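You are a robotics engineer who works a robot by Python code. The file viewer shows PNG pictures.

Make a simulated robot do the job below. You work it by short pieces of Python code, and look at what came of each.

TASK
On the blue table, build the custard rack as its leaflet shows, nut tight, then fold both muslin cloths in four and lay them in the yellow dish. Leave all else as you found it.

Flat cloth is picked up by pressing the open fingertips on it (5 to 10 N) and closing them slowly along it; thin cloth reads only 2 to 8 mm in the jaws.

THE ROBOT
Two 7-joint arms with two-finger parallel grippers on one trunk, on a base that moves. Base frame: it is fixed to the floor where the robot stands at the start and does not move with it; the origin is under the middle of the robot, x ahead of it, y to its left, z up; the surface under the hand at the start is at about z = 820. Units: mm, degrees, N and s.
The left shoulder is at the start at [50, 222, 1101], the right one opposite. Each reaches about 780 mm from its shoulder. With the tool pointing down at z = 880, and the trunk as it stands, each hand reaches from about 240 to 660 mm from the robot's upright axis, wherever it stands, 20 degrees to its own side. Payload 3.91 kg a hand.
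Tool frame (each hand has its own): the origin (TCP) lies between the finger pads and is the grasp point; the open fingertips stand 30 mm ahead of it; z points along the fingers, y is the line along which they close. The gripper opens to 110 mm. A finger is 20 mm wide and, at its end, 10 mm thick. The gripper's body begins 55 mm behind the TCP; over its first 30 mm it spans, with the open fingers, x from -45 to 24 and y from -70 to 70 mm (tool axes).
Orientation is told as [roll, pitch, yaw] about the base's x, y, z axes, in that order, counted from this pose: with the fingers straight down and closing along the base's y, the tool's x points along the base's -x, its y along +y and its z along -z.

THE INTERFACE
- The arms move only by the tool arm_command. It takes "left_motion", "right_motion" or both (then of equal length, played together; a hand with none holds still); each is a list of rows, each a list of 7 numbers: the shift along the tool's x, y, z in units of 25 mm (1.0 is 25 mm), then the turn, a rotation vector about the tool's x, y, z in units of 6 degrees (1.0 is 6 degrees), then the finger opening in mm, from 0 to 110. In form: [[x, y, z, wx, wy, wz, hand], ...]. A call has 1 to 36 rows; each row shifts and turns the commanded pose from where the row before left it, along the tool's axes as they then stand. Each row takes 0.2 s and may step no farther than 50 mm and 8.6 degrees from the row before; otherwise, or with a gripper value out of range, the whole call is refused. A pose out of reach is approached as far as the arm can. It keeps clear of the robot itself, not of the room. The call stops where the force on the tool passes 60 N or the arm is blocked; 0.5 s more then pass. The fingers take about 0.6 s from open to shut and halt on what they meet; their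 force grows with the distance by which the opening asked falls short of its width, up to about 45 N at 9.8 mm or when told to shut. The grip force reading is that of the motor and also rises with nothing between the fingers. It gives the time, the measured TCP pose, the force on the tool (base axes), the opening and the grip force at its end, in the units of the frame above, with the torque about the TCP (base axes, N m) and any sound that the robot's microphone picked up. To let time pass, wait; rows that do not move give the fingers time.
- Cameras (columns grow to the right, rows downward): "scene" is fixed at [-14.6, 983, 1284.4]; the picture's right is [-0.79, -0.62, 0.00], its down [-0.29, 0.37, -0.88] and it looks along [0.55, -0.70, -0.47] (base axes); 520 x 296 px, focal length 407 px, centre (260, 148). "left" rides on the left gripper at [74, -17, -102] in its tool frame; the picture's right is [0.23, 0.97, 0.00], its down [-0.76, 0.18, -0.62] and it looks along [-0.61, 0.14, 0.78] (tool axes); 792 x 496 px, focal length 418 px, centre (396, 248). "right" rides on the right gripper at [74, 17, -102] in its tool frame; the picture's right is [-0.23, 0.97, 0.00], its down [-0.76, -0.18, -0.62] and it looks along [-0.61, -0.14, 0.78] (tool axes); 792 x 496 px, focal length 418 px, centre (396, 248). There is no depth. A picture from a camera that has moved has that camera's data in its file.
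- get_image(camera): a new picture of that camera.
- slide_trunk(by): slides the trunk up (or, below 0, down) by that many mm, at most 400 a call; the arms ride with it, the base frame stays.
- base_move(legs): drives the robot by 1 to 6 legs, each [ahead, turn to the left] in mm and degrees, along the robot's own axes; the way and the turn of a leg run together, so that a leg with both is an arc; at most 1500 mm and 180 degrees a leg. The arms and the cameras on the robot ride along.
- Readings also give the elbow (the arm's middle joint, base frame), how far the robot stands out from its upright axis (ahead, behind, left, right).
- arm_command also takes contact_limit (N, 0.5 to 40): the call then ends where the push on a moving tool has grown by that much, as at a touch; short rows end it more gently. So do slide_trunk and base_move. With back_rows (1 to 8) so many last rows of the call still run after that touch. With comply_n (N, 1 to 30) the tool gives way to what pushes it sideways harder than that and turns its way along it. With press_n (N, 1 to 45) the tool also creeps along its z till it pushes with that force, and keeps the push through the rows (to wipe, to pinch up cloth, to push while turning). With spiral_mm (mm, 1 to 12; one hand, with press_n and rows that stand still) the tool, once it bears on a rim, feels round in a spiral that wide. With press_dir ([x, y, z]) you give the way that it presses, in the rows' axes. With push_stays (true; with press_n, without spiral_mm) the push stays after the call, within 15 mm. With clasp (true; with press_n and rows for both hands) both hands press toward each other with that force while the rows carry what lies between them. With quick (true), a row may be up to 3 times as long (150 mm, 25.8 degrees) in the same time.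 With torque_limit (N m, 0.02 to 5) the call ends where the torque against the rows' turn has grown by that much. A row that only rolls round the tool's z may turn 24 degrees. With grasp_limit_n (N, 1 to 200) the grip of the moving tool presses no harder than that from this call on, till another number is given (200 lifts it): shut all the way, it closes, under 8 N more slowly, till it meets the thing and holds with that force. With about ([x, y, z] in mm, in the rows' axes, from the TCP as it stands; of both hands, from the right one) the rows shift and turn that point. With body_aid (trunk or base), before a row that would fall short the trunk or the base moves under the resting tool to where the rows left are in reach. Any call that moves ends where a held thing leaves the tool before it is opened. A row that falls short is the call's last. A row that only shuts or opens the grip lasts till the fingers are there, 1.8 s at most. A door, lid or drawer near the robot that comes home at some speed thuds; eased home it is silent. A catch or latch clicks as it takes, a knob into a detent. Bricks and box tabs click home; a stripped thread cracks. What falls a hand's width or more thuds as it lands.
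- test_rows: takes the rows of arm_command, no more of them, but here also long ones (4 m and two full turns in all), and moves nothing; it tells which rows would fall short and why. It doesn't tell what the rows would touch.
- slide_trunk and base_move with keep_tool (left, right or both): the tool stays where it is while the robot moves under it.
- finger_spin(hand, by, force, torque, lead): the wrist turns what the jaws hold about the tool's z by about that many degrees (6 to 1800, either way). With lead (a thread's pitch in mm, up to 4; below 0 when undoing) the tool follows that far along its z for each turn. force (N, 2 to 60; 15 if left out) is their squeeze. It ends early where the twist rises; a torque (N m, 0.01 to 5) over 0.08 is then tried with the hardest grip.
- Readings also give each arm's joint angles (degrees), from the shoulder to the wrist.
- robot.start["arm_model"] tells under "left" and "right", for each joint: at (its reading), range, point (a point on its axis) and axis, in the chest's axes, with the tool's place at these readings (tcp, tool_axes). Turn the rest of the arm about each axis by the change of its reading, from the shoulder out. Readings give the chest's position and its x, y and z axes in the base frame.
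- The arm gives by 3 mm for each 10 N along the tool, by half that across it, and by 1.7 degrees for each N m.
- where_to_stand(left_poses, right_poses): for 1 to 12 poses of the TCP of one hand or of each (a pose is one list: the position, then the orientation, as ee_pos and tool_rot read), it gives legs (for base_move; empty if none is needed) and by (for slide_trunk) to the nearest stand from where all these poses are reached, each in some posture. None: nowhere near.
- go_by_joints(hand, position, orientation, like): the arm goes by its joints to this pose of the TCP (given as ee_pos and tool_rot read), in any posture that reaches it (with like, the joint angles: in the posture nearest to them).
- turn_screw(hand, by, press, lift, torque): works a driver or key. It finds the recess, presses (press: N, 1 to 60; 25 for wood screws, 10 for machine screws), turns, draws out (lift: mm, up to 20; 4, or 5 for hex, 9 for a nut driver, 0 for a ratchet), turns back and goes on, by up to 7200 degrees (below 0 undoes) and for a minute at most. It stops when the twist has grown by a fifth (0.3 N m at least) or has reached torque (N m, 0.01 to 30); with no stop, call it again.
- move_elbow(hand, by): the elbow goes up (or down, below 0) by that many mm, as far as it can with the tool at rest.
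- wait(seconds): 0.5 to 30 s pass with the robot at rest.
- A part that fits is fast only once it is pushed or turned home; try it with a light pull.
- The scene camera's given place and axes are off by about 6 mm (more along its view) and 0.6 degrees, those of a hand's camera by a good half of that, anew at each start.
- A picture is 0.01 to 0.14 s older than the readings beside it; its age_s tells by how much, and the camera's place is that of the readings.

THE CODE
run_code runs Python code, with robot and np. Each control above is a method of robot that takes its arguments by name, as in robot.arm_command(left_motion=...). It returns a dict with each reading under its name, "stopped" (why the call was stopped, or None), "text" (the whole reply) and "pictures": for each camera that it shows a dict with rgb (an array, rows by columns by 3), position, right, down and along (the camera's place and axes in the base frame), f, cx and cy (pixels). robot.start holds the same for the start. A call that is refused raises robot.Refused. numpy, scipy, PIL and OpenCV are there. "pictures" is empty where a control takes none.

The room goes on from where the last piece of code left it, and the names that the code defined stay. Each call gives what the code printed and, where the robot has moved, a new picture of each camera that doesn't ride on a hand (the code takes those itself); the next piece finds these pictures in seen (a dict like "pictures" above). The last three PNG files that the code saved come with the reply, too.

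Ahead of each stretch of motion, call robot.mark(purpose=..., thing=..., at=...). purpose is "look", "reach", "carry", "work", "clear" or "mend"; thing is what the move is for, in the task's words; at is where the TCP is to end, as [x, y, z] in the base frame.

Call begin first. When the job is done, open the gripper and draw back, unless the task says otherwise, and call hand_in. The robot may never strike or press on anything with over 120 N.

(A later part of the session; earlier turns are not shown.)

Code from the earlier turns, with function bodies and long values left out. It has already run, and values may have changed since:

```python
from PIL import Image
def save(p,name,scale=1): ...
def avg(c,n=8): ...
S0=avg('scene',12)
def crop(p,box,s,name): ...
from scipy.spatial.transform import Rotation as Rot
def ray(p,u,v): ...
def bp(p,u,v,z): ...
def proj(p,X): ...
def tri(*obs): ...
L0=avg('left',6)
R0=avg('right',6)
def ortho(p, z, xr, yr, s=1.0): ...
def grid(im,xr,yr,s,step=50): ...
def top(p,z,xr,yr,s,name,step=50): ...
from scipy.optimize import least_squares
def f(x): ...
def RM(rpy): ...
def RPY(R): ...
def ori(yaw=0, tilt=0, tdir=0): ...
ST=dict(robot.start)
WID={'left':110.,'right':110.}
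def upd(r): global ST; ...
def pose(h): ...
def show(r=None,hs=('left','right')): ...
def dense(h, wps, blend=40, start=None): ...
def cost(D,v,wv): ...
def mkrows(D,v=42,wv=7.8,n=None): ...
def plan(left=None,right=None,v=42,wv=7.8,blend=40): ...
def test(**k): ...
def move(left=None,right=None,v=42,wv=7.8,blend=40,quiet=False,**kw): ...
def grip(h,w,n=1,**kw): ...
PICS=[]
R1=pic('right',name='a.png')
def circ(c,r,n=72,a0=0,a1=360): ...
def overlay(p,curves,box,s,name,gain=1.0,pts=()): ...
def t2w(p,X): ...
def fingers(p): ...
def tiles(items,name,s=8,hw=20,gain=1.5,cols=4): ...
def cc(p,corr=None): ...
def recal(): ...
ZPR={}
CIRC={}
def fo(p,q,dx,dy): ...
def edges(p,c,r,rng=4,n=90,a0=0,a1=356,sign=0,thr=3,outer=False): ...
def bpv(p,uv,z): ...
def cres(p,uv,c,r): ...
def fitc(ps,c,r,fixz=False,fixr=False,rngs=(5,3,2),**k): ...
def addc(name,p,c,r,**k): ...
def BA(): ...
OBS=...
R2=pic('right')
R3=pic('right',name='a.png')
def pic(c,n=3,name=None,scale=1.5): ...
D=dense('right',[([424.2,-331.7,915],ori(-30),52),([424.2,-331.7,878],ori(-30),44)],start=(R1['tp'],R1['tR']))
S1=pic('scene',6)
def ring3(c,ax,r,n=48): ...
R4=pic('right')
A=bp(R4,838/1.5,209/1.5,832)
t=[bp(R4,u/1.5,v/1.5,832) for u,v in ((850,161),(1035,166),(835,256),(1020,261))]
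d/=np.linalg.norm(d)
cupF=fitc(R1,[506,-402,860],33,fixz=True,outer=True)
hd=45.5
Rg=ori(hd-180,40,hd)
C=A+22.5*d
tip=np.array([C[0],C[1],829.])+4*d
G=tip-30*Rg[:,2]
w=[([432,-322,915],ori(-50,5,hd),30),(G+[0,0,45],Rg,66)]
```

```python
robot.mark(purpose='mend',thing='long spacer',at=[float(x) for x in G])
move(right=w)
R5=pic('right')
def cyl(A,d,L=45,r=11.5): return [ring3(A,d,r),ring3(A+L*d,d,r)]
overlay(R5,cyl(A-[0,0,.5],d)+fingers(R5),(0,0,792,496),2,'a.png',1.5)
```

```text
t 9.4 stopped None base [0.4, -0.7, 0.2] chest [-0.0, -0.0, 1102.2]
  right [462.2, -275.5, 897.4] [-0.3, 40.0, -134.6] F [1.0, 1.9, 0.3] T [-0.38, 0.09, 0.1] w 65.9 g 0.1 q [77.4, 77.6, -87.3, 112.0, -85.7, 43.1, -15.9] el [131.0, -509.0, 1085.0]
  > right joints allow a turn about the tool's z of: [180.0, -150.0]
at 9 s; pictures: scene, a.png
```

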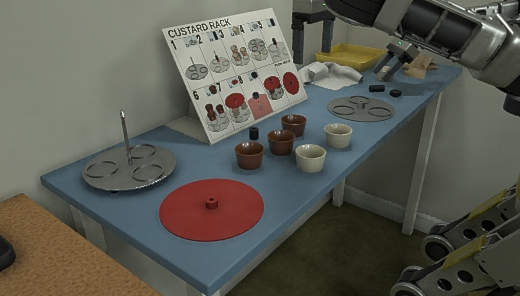

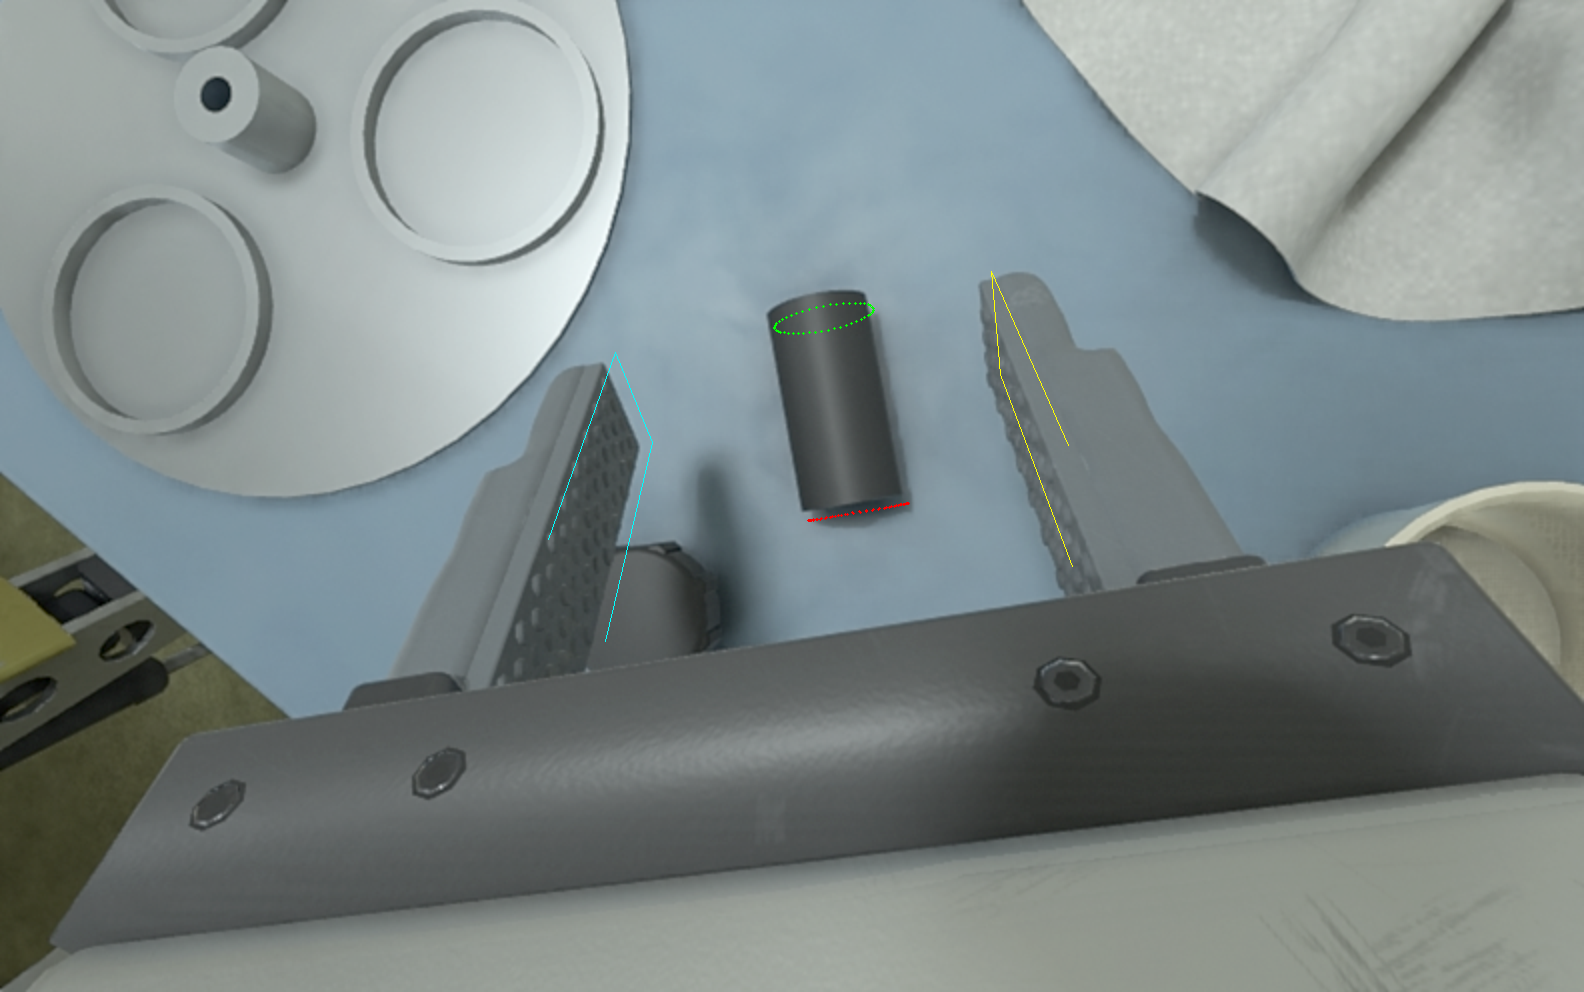

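```python
def rawA(p):
    b=p.get('raw',p); A_=np.stack([b['right'],b['down'],b['along']],1).astype(float); U,_,Vt=np.linalg.svd(A_); return np.array(b['position']),U@Vt
for p in (R0,R1,R2,R3,R4,R5,L0):
    o,A_=rawA(p); print(p['tR'].T@(o-p['tp']), np.round(Rot.from_matrix(p['tR'].T@A_).as_euler('xyz',degrees=True),2).tolist())
print(robot.get_image(camera='right').keys())
```

```text
[  74.7   18.6 -101. ] [-38.55, -0.05, 103.1]
[  75.4   18.2 -100.9] [-38.59, -0.03, 103.11]
[  75.2   18.1 -100.7] [-38.54, 0.01, 103.16]
[  75.4   18.1 -101. ] [-38.54, 0.01, 103.16]
[  75.4   18.1 -101. ] [-38.54, 0.01, 103.16]
[  73.8   15.5 -100.7] [-38.56, 0.1, 103.14]
[  73.8  -17.7 -101.5] [-38.55, -0.06, 76.82]
dict_keys(['stopped', 'text', 'taken', 'pictures'])
at 9 s; pictures: none, as the robot has not moved
```

```python
MOUNT={'right':np.array([74,17,-102.]),'left':np.array([74,-17,-102.])}
def fixraw(p):
    if p['cam']=='scene': return
    b=p.get('raw',p)
    p['raw']=dict(position=p['tp']+p['tR']@MOUNT[p['cam']],right=b['right'],down=b['down'],along=b['along'])
for p in PICS: fixraw(p)
def pic(c,n=3,name=None,scale=1.5):
    p=avg(c,n); p['cam']=c
    if c!='scene': p['tp'],p['tR']=pose(c); p['w']=ST[c+'_width']
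    fixraw(p); p=cc(p); PICS.append(p); p['id']=len(PICS)-1
    if name: save(p,name,scale)
    return p
recal()
OBS+=[(R5,'tray_top',216/2,94/2),(R2,'tan_c',226/1.5,451/1.5)]
addc('tray',R5,[451.4,-93.9,820],100,a0=-180,a1=-10,fixr=True)
ZPR.update(ls_bot=(820,3),tray=(822,3),lid=(822,3))
BA()
A=bp(R4,838/1.5,209/1.5,CIRC['ls_bot'][2]+11.5);print(A)
overlay(R5,cyl(A,d)+fingers(R5)+[circ(CIRC['tray'],CIRC['tray'][3])],(0,0,792,496),2,'a.png',1.5)
```

```text
tray right [449.5 -93.1 820.  100. ] 74
cost 14.905635325973241 {'scene': [-1.31, -0.93, 2.12, -0.07, -0.0, 0.23], 'left': [-2.12, 0.38, -0.77, -0.29, -0.02, -0.28], 'right': [-0.14, -0.11, 0.29, 0.16, -0.15, -0.25]}
leaf_l [633.5 357.4 822.8]
leaf_r [617.1 -61.3 824.5]
ls_top [ 424.8 -331.9  864.5]
ss_top [576.5 258.6 847.3]
tan_c [ 397.3 -492.2  820.3]
tray_top [451.5 -93.3 840.5]
lid [454.  539.4 821.7  99.9]
ls_bot [ 424.8 -331.9  818.8   12. ]
ls_rim [ 424.8 -331.9  865.1   11.7]
tray [451.5 -93.3 819.7 100. ]
[ 458.4 -281.2  830.3]
at 9 s; pictures: a.png
```

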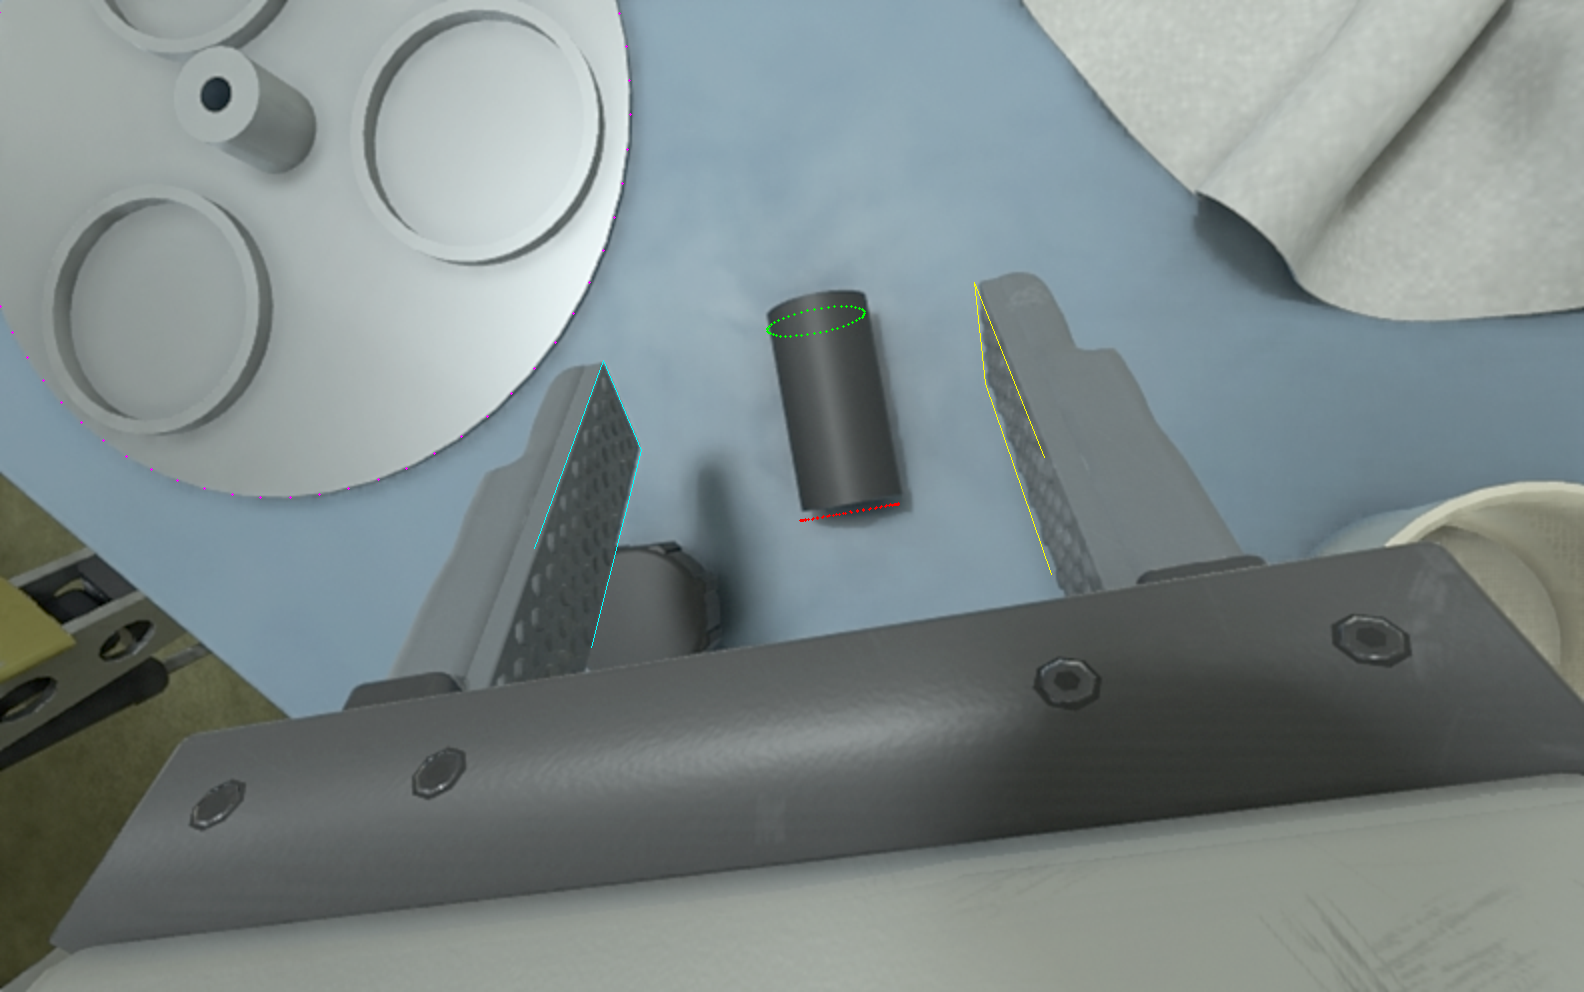

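```python
C=np.array([475.6,-263.2,830.5]); tip=np.array([C[0],C[1],828.])+3*d
G=tip-30*Rg[:,2]
r=move(right=[(G+[0,0,25],Rg,52),(G,Rg,52)],v=8,contact_limit=8)
R6=pic('right')
overlay(R6,cyl(C-23*d,d,46)+fingers(R6),(200,50,600,350),3,'a.png',1.5)
```

```text
t 11.8 stopped None base [0.4, -0.7, 0.2] chest [-0.0, -0.0, 1101.9]
  right [464.1, -275.3, 850.3] [0.4, 39.9, -134.1] F [1.4, 3.2, 1.5] T [-0.41, 0.25, 0.17] w 51.0 g 0.1 q [75.8, 75.4, -94.2, 109.2, -88.5, 35.3, -17.3] el [141.0, -505.0, 1077.0]
  > right joints allow a turn about the tool's z of: [190.0, -150.0]
at 12 s; pictures: scene, a.png
```

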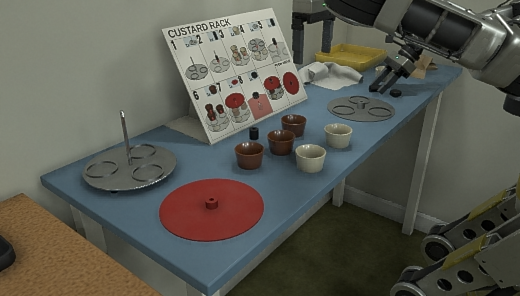

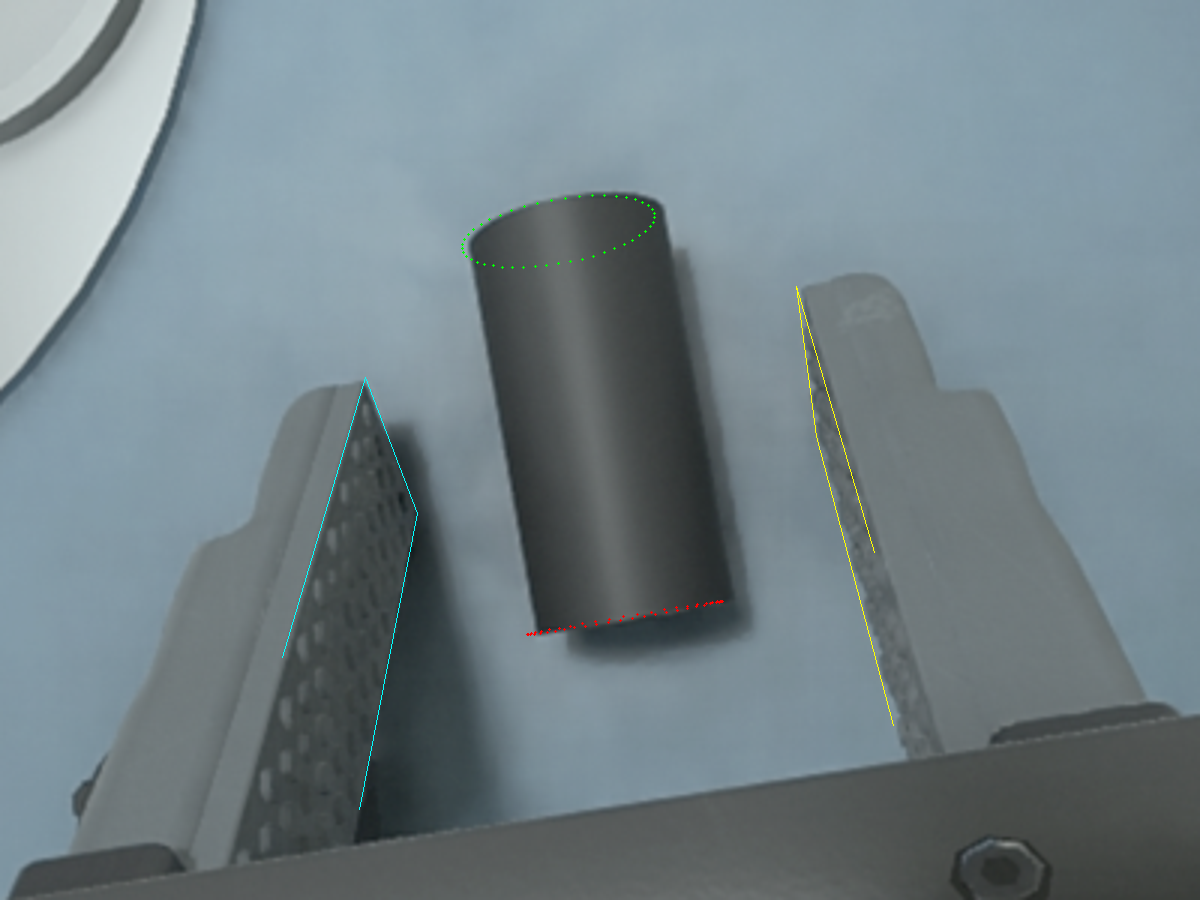

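```python
grip('right',0,grasp_limit_n=35)
R7=pic('right')
tp,tR=pose('right')
SPc=tR.T@(C-tp); SPc[1]=0; SPa=tR.T@np.array([d[0],d[1],0]); SPa[1]=0; SPa/=np.linalg.norm(SPa); print(SPc,SPa*100)
def held(p,c,a,L=46,r=11.5):
    a_=p['tR']@a; return cyl(t2w(p,c)[0]-a_*L/2,a_,L,r)
overlay(R7,held(R7,SPc,SPa)+fingers(R7),(280,90,520,320),4,'a.png',1.5)
```

```text
t 13.2 stopped None base [0.4, -0.7, 0.2] chest [-0.0, -0.0, 1101.9]
  right [464.0, -275.2, 850.2] [0.4, 39.9, -134.6] F [1.2, 3.0, 1.5] T [-0.4, 0.34, 0.04] w 21.3 g 30.7 q [75.7, 75.4, -94.2, 109.4, -89.1, 35.2, -16.4] el [141.0, -505.0, 1077.0]
  > right joints allow a turn about the tool's z of: [190.0, -150.0]
[ 0.2  0.  25.8] [76.7  0.  64.1]
at 13 s; pictures: scene, a.png
```

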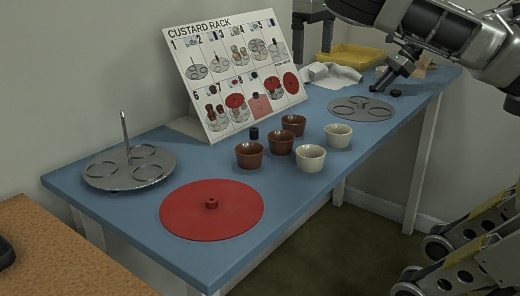

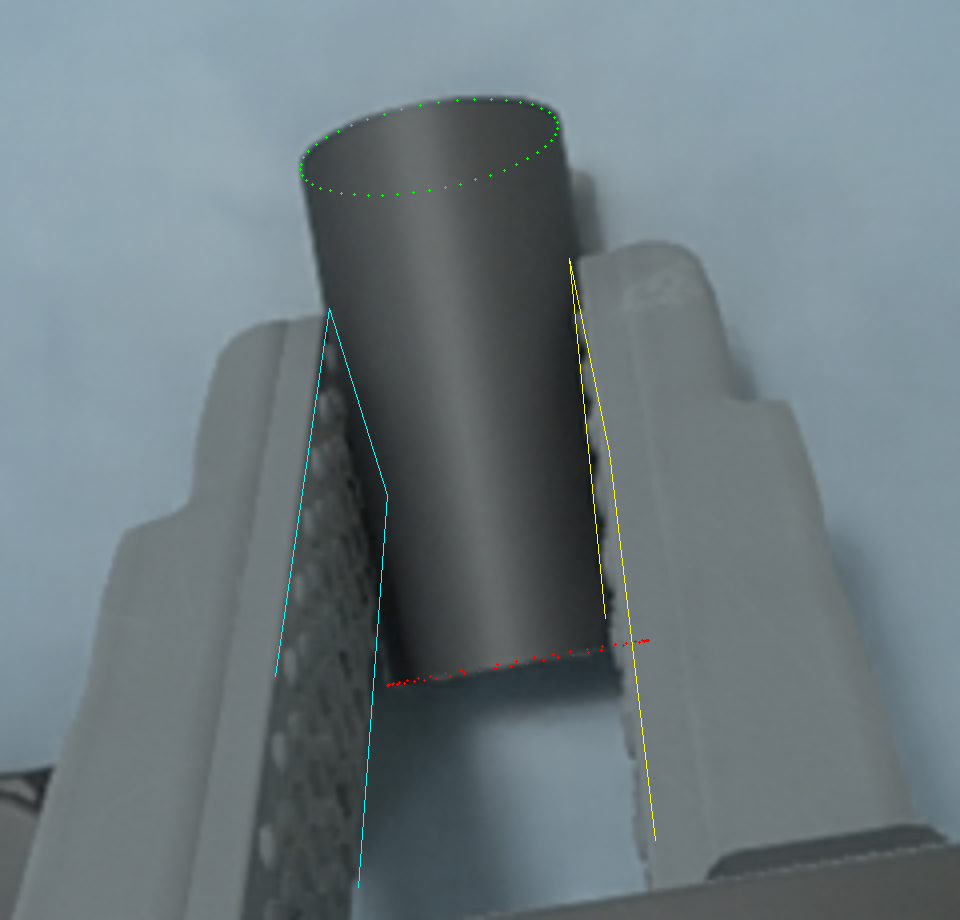

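```python
AM=robot.start['arm_model']
def fk(h,q,allp=False):
    m=AM[h]; R=np.eye(3); t=np.zeros(3); pts=[]
    for i in range(7):
        p=np.array(m['point'][i]); a=np.array(m['axis'][i]); a=a/np.linalg.norm(a)
        pts.append(R@p+t)
        Ri=Rot.from_rotvec(a*np.radians(q[i]-m['at'][i])).as_matrix()
        t=t+R@(p-Ri@p); R=R@Ri
    T=np.array(m['tool_axes']).T
    return (R@np.array(m['tcp'])+t, R@T,pts) if allp else (R@np.array(m['tcp'])+t, R@T)
def ik(h,p,R,stand,cz=1101,q0=None,margin=4):
    Rb=Rot.from_euler('z',stand[2],degrees=True).as_matrix()
    pl=Rb.T@(np.array(p,float)-[stand[0],stand[1],cz]); Rl=Rb.T@R
    rg=np.array(AM[h]['range']); lo,hi=rg[:,0]+margin,rg[:,1]-margin
    best=None
    seeds=[q0] if q0 is not None else [[95,50,-88,80,-80,80,s] for s in (-100,0,100)]
    for s0 in seeds:
        s0=np.clip(np.array(s0,float),lo+.1,hi-.1)
        def f(q):
            a,B=fk(h,q); return np.r_[a-pl,Rot.from_matrix(B.T@Rl).as_rotvec()*200,(q[2]+88)*.003]
        s=least_squares(f,s0,bounds=(lo,hi),max_nfev=60)
        e=np.linalg.norm(s.fun[:6])
        if best is None or e<best[0]-.2: best=(e,s.x)
    return best
print(fk('right',ST['right_joint angles'])[0]+ST['chest position'],ST['right_ee_pos'])
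RK=np.array([692,548.])
def chk(h,name,p,R,stand,cz=1101):
    e,q=ik(h,p,R,stand,cz); print('%-5s %-14s err %5.1f'%(h,name,e),np.round(q).astype(int))
for stand in ([130,320,30],[130,330,35]):
    print(stand)
    for ph in (10,25,40): chk('right','spacer %d'%ph,[675,540,1000],ori(ph,50,ph),stand)
    chk('right','spacer low',[675,540,880],ori(25,50,25),stand)
    chk('right','cupF',[504,-398,870],ori(-110),stand)
    chk('right','cupF tilt',[504,-398,870],ori(-160,12,-70),stand)
    chk('right','ringFR',[722,499,890],ori(-60),stand)
    chk('right','tray',[451,-93,855],ori(-60),stand)
    chk('right','rodtop',[692,548,1020],ori(-60),stand)
    chk('right','nut',[405,-250,860],ori(-90),stand)
for stand in ([130,330,0],[130,330,-10]):
    print(stand)
    chk('left','ringFL',[722,597,890],ori(60),stand)
    chk('left','ringN',[635,548,890],ori(30),stand)
    chk('left','cup',[385,290,870],ori(0),stand)
```

```text
[ 463.7 -274.9  850.1] [464.0, -275.2, 850.2]
[130, 320, 30]
right spacer 10      err   0.0 [  93   19  -90   91 -137   92  -89]
right spacer 25      err   0.0 [  92   26  -88   97 -137   81 -101]
right spacer 40      err   0.0 [  92   33  -88  100 -133   68 -114]
right spacer low     err   0.0 [  91   23 -109   94 -145   68  -83]
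right cupF           err   5.2 [ 106  103 -113    8  -84   85 -134]
right cupF tilt      err   0.0 [  91  120 -102   46  -89   71  -64]
right ringFR         err   0.0 [ 88  13 -89  44 -92  88 -59]
right tray           err   0.0 [  47  141  -96  126  -79   44 -111]
right rodtop         err   0.0 [101   0 -88  28 -87 100 -62]
right nut            err   0.0 [  58  143 -108   96  -62   53 -121]
[130, 330, 35]
right spacer 10      err   0.0 [  94   28  -91   99 -136   95  -87]
right spacer 25      err   0.0 [  96   35  -93  105 -135   81  -96]
right spacer 40      err   0.0 [  92   42  -89  107 -133   69 -112]
right spacer low     err   0.0 [  88   33 -106  102 -148   72  -83]
right cupF           err  18.0 [  98  109 -116    8  -73   81 -136]
right cupF tilt      err   0.0 [  89  121 -108   33  -77   69  -73]
right ringFR         err   0.0 [ 87  26 -88  57 -93  89 -53]
right tray           err   0.0 [  26  143 -101  123  -52   25 -135]
right rodtop         err   0.0 [101  15 -88  48 -86 100 -52]
right nut            err   0.0 [  50  143 -117   90  -45   46 -135]
[130, 330, 0]
left  ringFL         err   0.0 [ 87  30 -88  52 -92  89 -98]
left  ringN          err   0.0 [  86   42  -88   86  -93   89 -106]
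left  cup            err   0.0 [  79    6  -90  118 -100   94  -68]
[130, 330, -10]
left  ringFL         err   0.0 [ 86  50 -88  68 -92  88 -92]
left  ringN          err   0.0 [  86   59  -88   97  -93   89 -102]
left  cup            err   0.0 [  78   15  -90  126 -101   94  -60]
at 13 s; pictures: none, as the robot has not moved
```

```python
# spacer vertical when tool leans 50.1 deg, camera underneath
Rc=ori(-12,50,-12); print(Rc@SPa)
tp,tR=pose('right')
wr=[(tp+[0,0,60],None,None),([480,-200,990],ori(-80,0,0),None),([500,-110,1040],Rc,None)]
wl=[([310,210,1010],ori(10),None)]
test(right=wr,left=wl)
def legs_end(legs,s):
    x,y,h=s; out=[]
    for a,t in legs:
        if abs(t)<1e-6: x+=a*np.cos(np.radians(h)); y+=a*np.sin(np.radians(h))
        else:
            r=a/np.radians(t); x+=r*(np.sin(np.radians(h+t))-np.sin(np.radians(h))); y-=r*(np.cos(np.radians(h+t))-np.cos(np.radians(h))); h+=t
        out.append((round(x),round(y),round(h)))
    return out
print(legs_end([[0,85],[160,0],[115,-47],[65,0]],(0,0,0)))
```

```text
[-0.  0. -1.]
22 rows: every row is in reach
[(0, 0, 85), (14, 159, 85), (67, 258, 38), (119, 298, 38)]
at 13 s; pictures: scene
```

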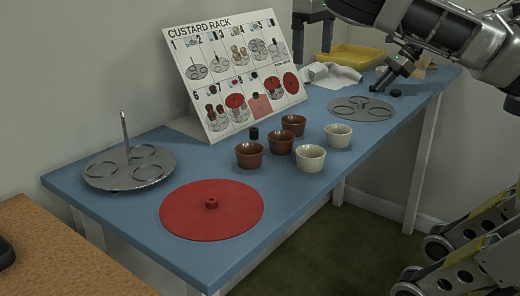

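```python
robot.mark(purpose='carry',thing='long spacer',at=[675.,540.,880.])
move(right=wr,left=wl,v=35)
R8=pic('right'); L1=pic('left',name='b.png')
Image.fromarray(R8['rgb']).resize((1584,992),Image.BICUBIC).save('a.png')
```

```text
t 18.3 stopped None base [0.4, -0.7, 0.2] chest [0.1, -0.0, 1101.2]
  left [310.3, 210.0, 1009.3] [0.1, 0.0, 10.2] F [-0.1, 1.5, -0.8] T [-0.17, 0.03, 0.06] w 109.9 g 0.0 q [121.9, 60.6, -102.6, 131.2, -68.3, 91.7, -100.6] el [191.0, 472.0, 1184.0]
  right [499.5, -110.4, 1040.4] [0.0, -50.0, -11.5] F [-0.4, 2.8, -1.7] T [-0.47, -0.37, -0.22] w 21.3 g 30.5 q [112.0, 31.6, -101.7, 116.3, -123.0, 87.3, -82.0] el [296.0, -361.0, 1196.0]
  > left joints allow a turn about the tool's z of: [70.0, -280.0]
  > right joints allow a turn about the tool's z of: [280.0, -100.0]
at 18 s; pictures: scene, b.png, a.png
```

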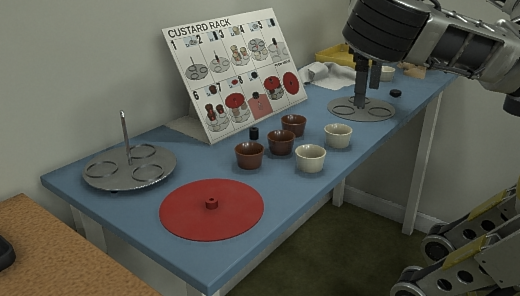

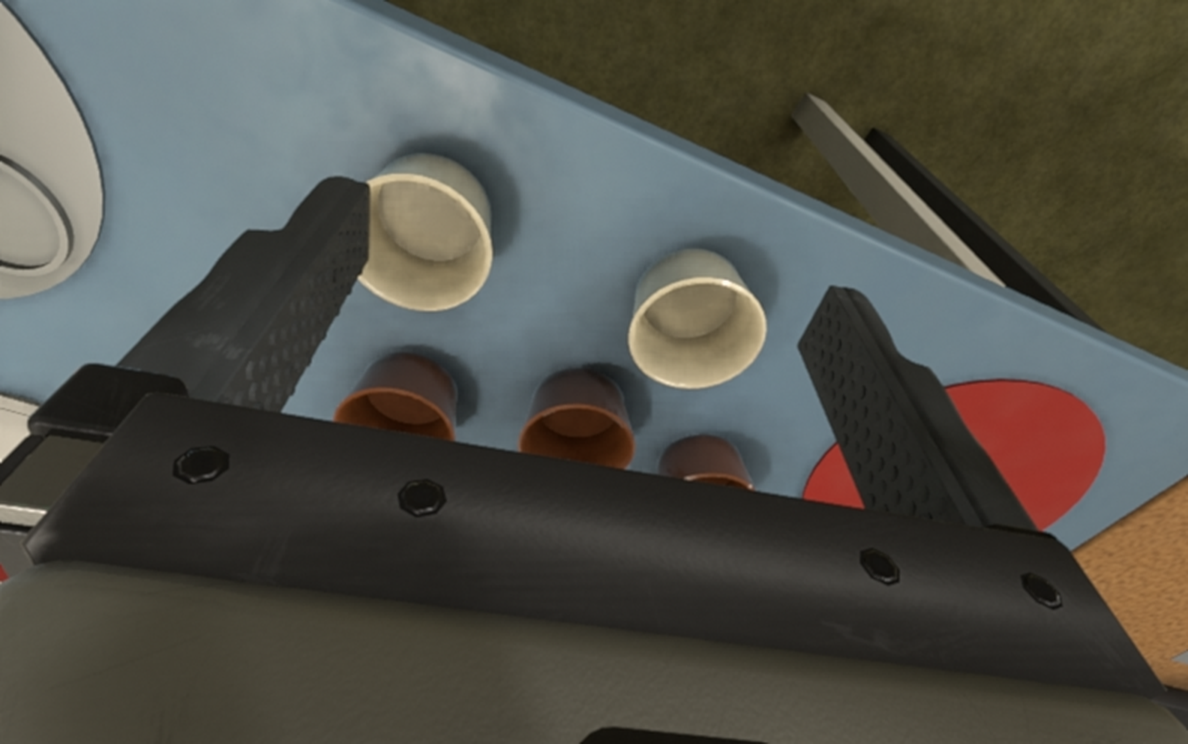

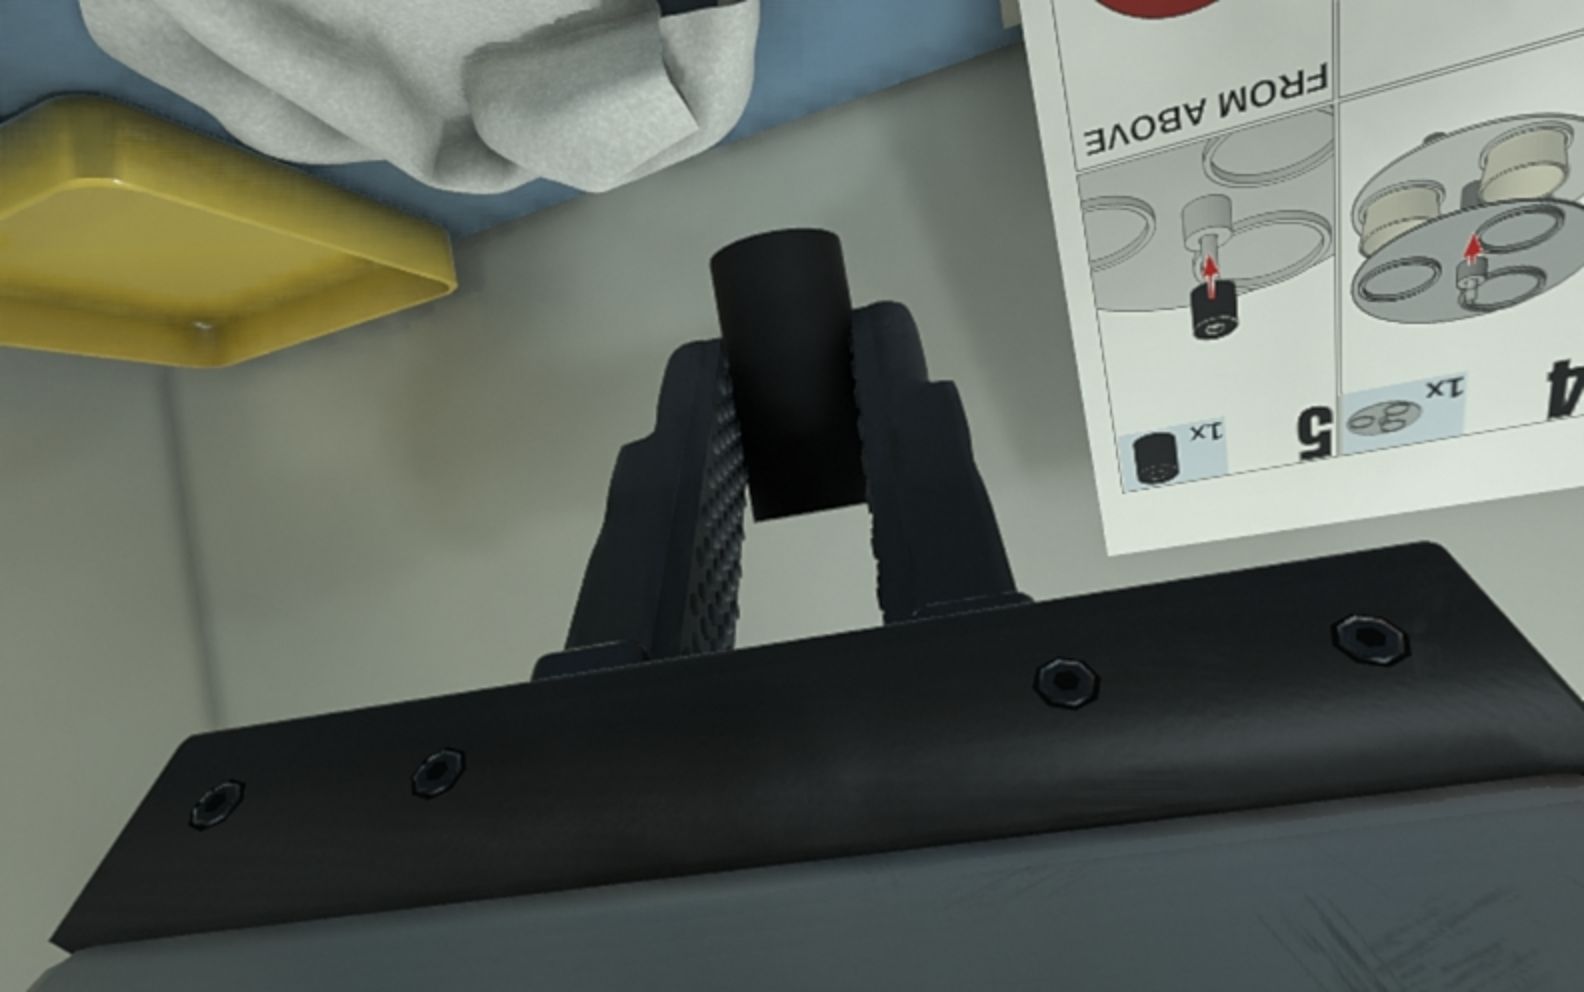

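```python
r=upd(robot.base_move(legs=[[0,30]])); show(r)
R9=pic('right')
Image.fromarray(R9['rgb']).rotate(180).resize((1584,992),Image.BICUBIC).save('a.png')
```

```text
t 20.2 stopped None base [2.4, -1.1, 29.6] chest [0.2, -0.2, 1101.2]
  left [165.4, 335.3, 1009.5] [0.1, 0.1, 39.9] F [-2.0, -0.4, 0.3] T [0.11, -0.17, 0.12] w 109.9 g 0.0 q [121.9, 60.6, -102.5, 131.3, -68.2, 91.8, -100.5] el [-68.0, 504.0, 1184.0]
  right [489.3, 151.2, 1040.6] [0.1, -50.0, 18.0] F [-2.1, 2.6, -0.7] T [-0.32, -0.33, -0.31] w 21.3 g 30.1 q [112.0, 31.6, -101.7, 116.2, -123.0, 87.3, -82.0] el [436.0, -168.0, 1196.0]
at 20 s; pictures: scene, a.png
```

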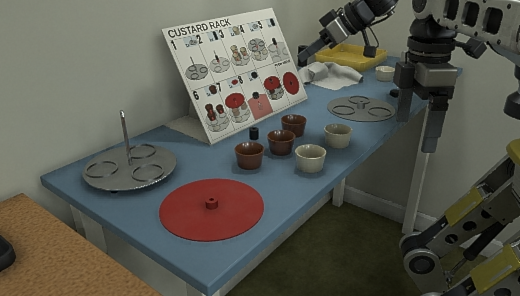

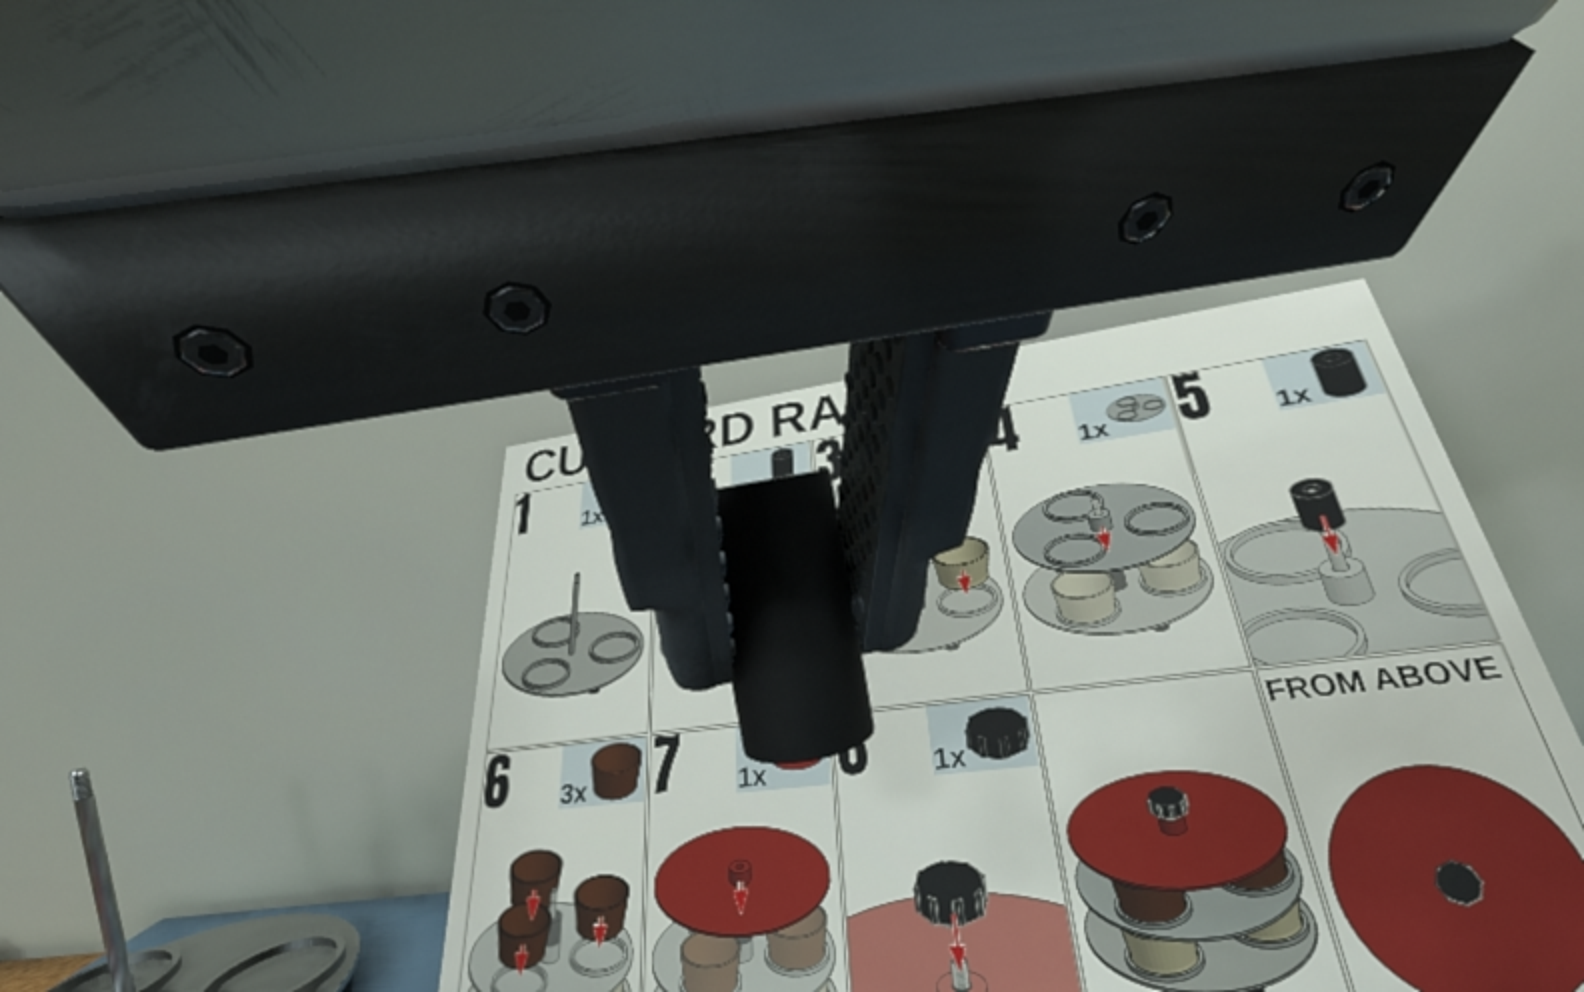

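```python
r=upd(robot.base_move(legs=[[0,55.4],[160,0],[115,-47]])); show(r)
R10=pic('right'); S2=pic('scene',4,'b.png',3)
Image.fromarray(R10['rgb']).rotate(180).resize((1584,992),Image.BICUBIC).save('a.png')
```

```text
t 26.3 stopped None base [66.2, 263.7, 39.2] chest [65.1, 262.6, 1101.2]
  left [174.9, 620.2, 1009.2] [0.1, 0.1, 49.0] F [-2.2, -0.7, -0.2] T [0.07, -0.16, 0.05] w 109.9 g 0.1 q [121.8, 60.6, -102.4, 131.3, -68.2, 91.8, -100.5] el [-82.0, 750.0, 1183.0]
  right [523.7, 489.7, 1040.9] [0.0, -50.0, 27.2] F [-1.5, 2.0, -1.0] T [-0.3, -0.42, -0.17] w 21.3 g 30.8 q [112.0, 31.5, -101.6, 116.2, -123.0, 87.4, -82.0] el [522.0, 166.0, 1196.0]
at 26 s; pictures: scene, b.png, a.png
```

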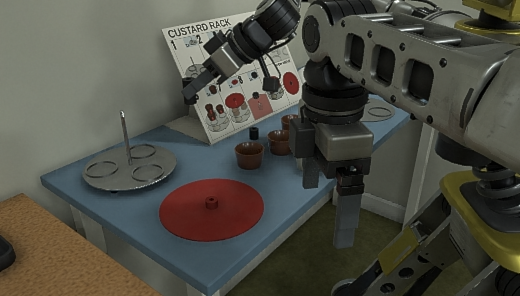

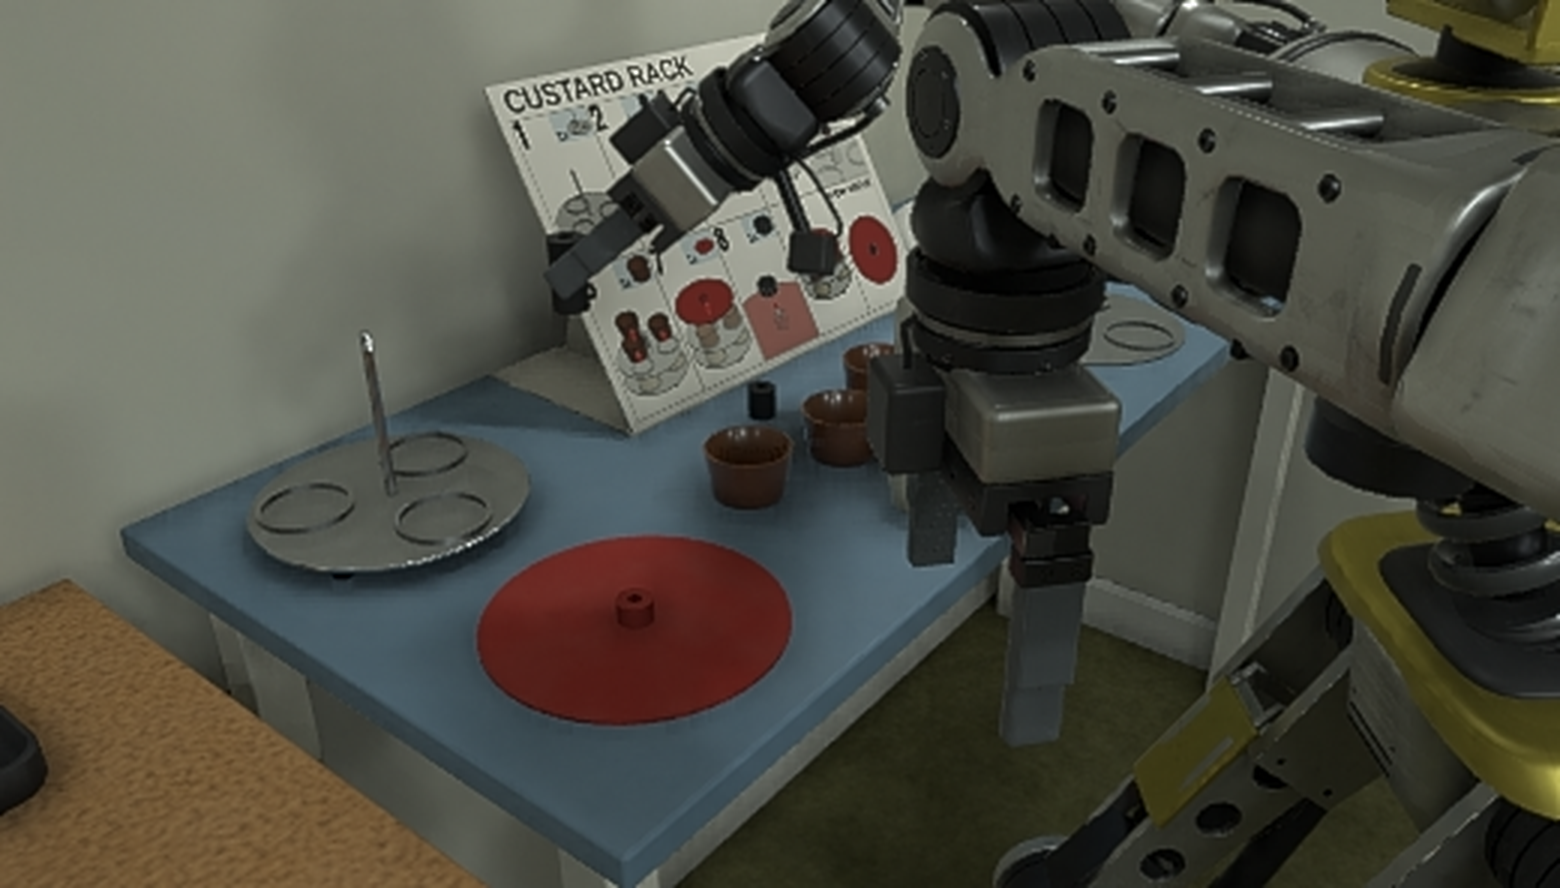

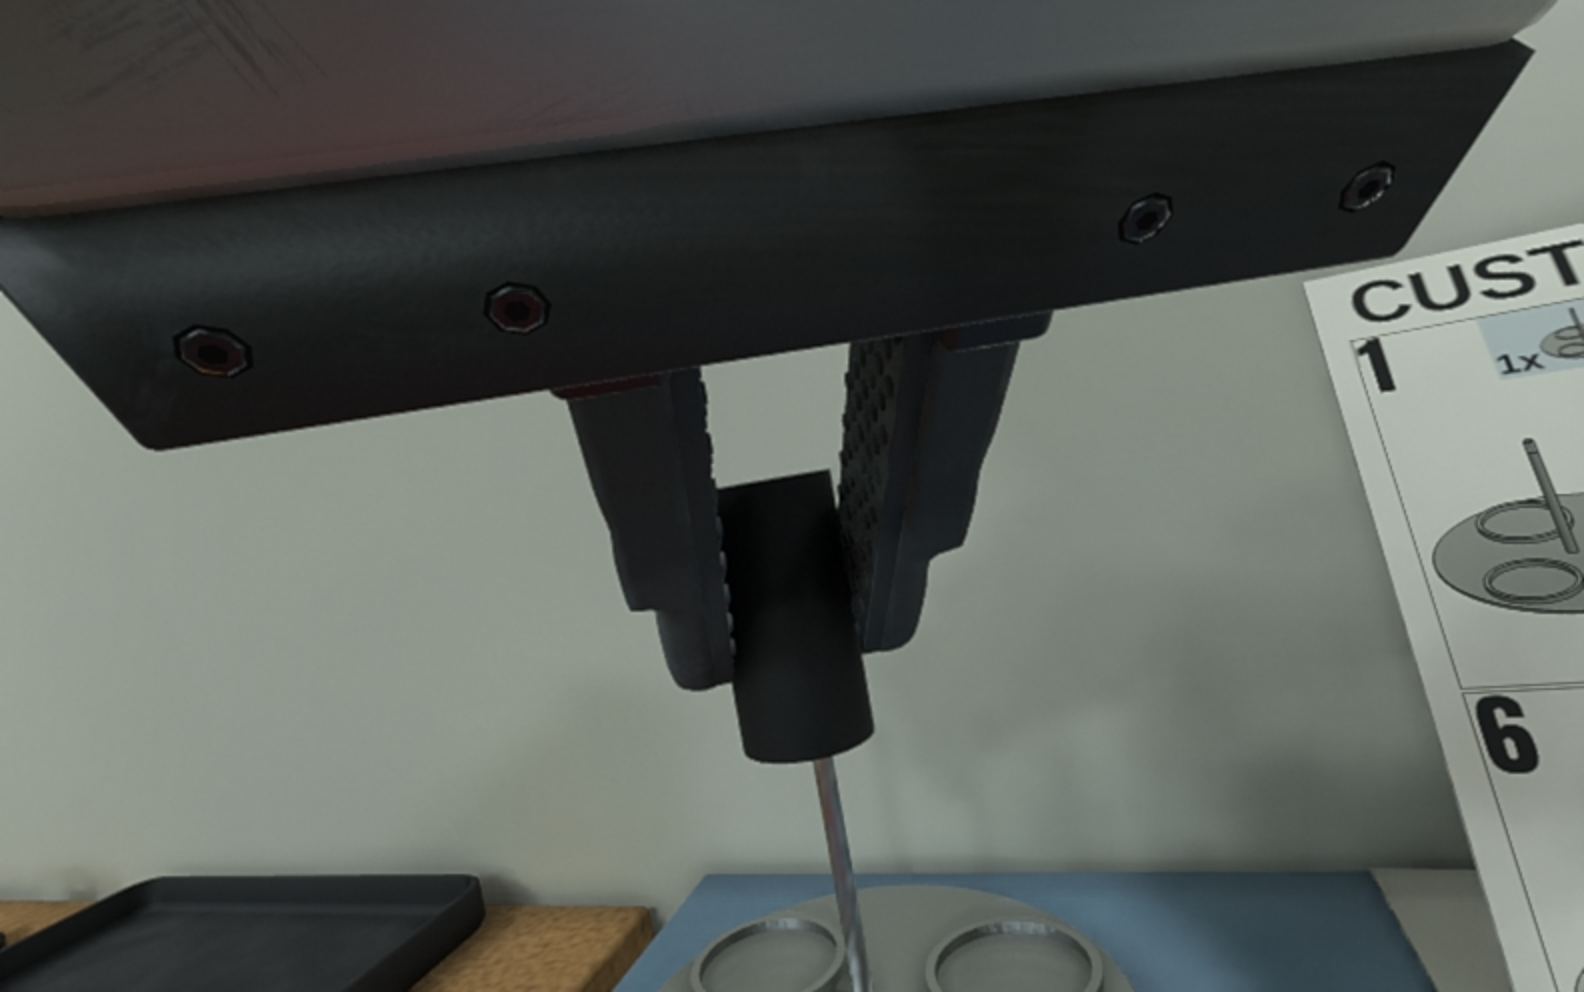

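```python
def local(X):
    x,y,_=ST['chest position']; h=ST['robot x, y, heading'][2]
    return Rot.from_euler('z',-h,degrees=True).apply(np.array(X)-[x,y,0])
for z in (740,780,820,860):
    print(z,[local(bp(S2,u/3,v/3,z)) for u,v in ((1322,540),(1540,780),(1500,640))])
print(tri((S0,70+622/12,100+128/12),(R9,792-79/2,496-771/2)))
tiles([(R9,(792-79/2,496-771/2)),(S0,(70+622/12,100+128/12)),(S0,(70+722/12,100+775/12))],'a.png',s=12,hw=14,cols=3)
for n,c in (('rFL',[722,597]),('rFR',[722,499]),('rN',[635,548])):
    print(n,fitc(S0,c+[838],32,fixz=True,fixr=True,rngs=(3,2)))
print(fitc(S0,[692,548,833],100,fixz=False,fixr=True))
```

```text
740 [array([ -68.8, -242.3,  740. ]), array([-89.9,  38.3, 740. ]), array([-142.5, -104.4,  740. ])]
780 [array([ -34.7, -180. ,  780. ]), array([-54.2,  80. , 780. ]), array([-103. ,  -52.2,  780. ])]
820 [array([  -0.6, -117.6,  820. ]), array([-18.6, 121.8, 820. ]), array([-63.5,   0.1, 820. ])]
860 [array([ 33.4, -55.2, 860. ]), array([ 17. , 163.5, 860. ]), array([-24. ,  52.3, 860. ])]
(array([692.7, 547. , 961.7]), [np.float64(0.17992907112740303), np.float64(0.17992907112741094)])
rFL [721.2 600.7 838.   32. ]
rFR [722.5 497.4 838.   32. ]
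rN [631.7 549.  838.   32. ]
[694.4 546.9 831.3 100. ]
at 26 s; pictures: a.png
```

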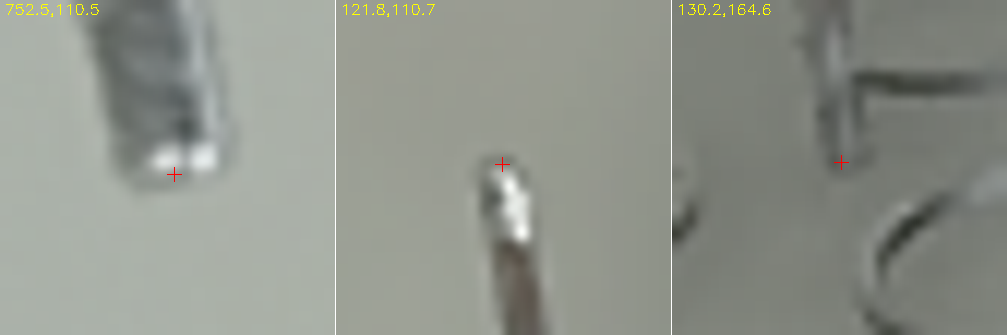

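```python
r=upd(robot.base_move(legs=[[85,-3]])); show(r)
def place_pose(target,R,loc): return np.array(target,float)-R@np.array(loc)
SPb=SPc+SPa*23   # spacer's lower end in tool frame
ROD=np.array([692.7,547.,961.7])
Rp=ori(27,50.1,27)
w=[(place_pose(ROD+[0,0,14],Rp,SPb),Rp)]
print(w[0][0]); test(right=w)
```

```text
t 27.6 stopped None base [133.3, 313.8, 35.7] chest [132.7, 313.6, 1101.2]
  left [261.0, 664.9, 1009.1] [0.1, 0.1, 46.0] F [1.1, 1.4, 0.3] T [-0.11, 0.2, 0.13] w 109.9 g 0.1 q [121.8, 60.6, -102.4, 131.3, -68.3, 91.8, -100.5] el [11.0, 808.0, 1183.0]
  right [602.6, 516.3, 1040.5] [0.0, -50.0, 24.2] F [-2.1, 1.8, -2.0] T [-0.22, -0.49, -0.05] w 21.3 g 30.0 q [112.0, 31.6, -101.6, 116.2, -123.0, 87.3, -82.0] el [584.0, 193.0, 1196.0]
[ 675.1  538.1 1015.4]
4 rows: every row is in reach
at 28 s; pictures: scene
```

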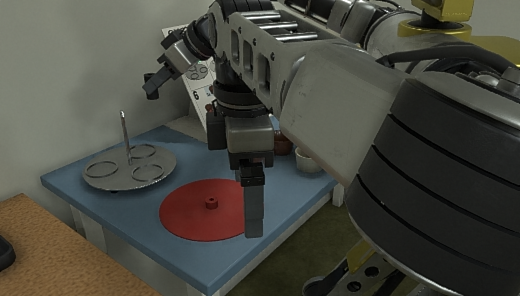

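```python
R11=pic('right')
move(right=w,v=20)
R12=pic('right'); S3=pic('scene',8)
def rodc(ROD,z0=833,r=4): 
    return [circ(ROD,r,24),circ([ROD[0],ROD[1],ROD[2]-25],r,24),circ([ROD[0],ROD[1],z0],r,24)]
overlay(R12,held(R12,SPc,SPa)+rodc(ROD),(300,0,500,280),4,'a.png',1.3)
overlay(S3,[c[::2] for c in held(R12,SPc,SPa)]+rodc(ROD),(95,60,165,140),12,'b.png',1.5)
overlay(R11,held(R11,SPc,SPa)+rodc(ROD),(300,0,500,280),4,'c.png',1.3)
```

```text
t 29.2 stopped None base [133.6, 314.1, 35.7] chest [132.8, 313.7, 1101.2]
  right [675.0, 537.9, 1015.5] [-0.1, -50.3, 26.9] F [-3.8, 1.7, 0.0] T [-0.42, -0.6, -0.05] w 21.3 g 29.6 q [107.0, 33.2, -104.4, 103.5, -128.1, 74.7, -92.5] el [592.0, 189.0, 1172.0]
  > right joints allow a turn about the tool's z of: [300.0, -100.0]
at 29 s; pictures: scene, a.png, b.png, c.png
```

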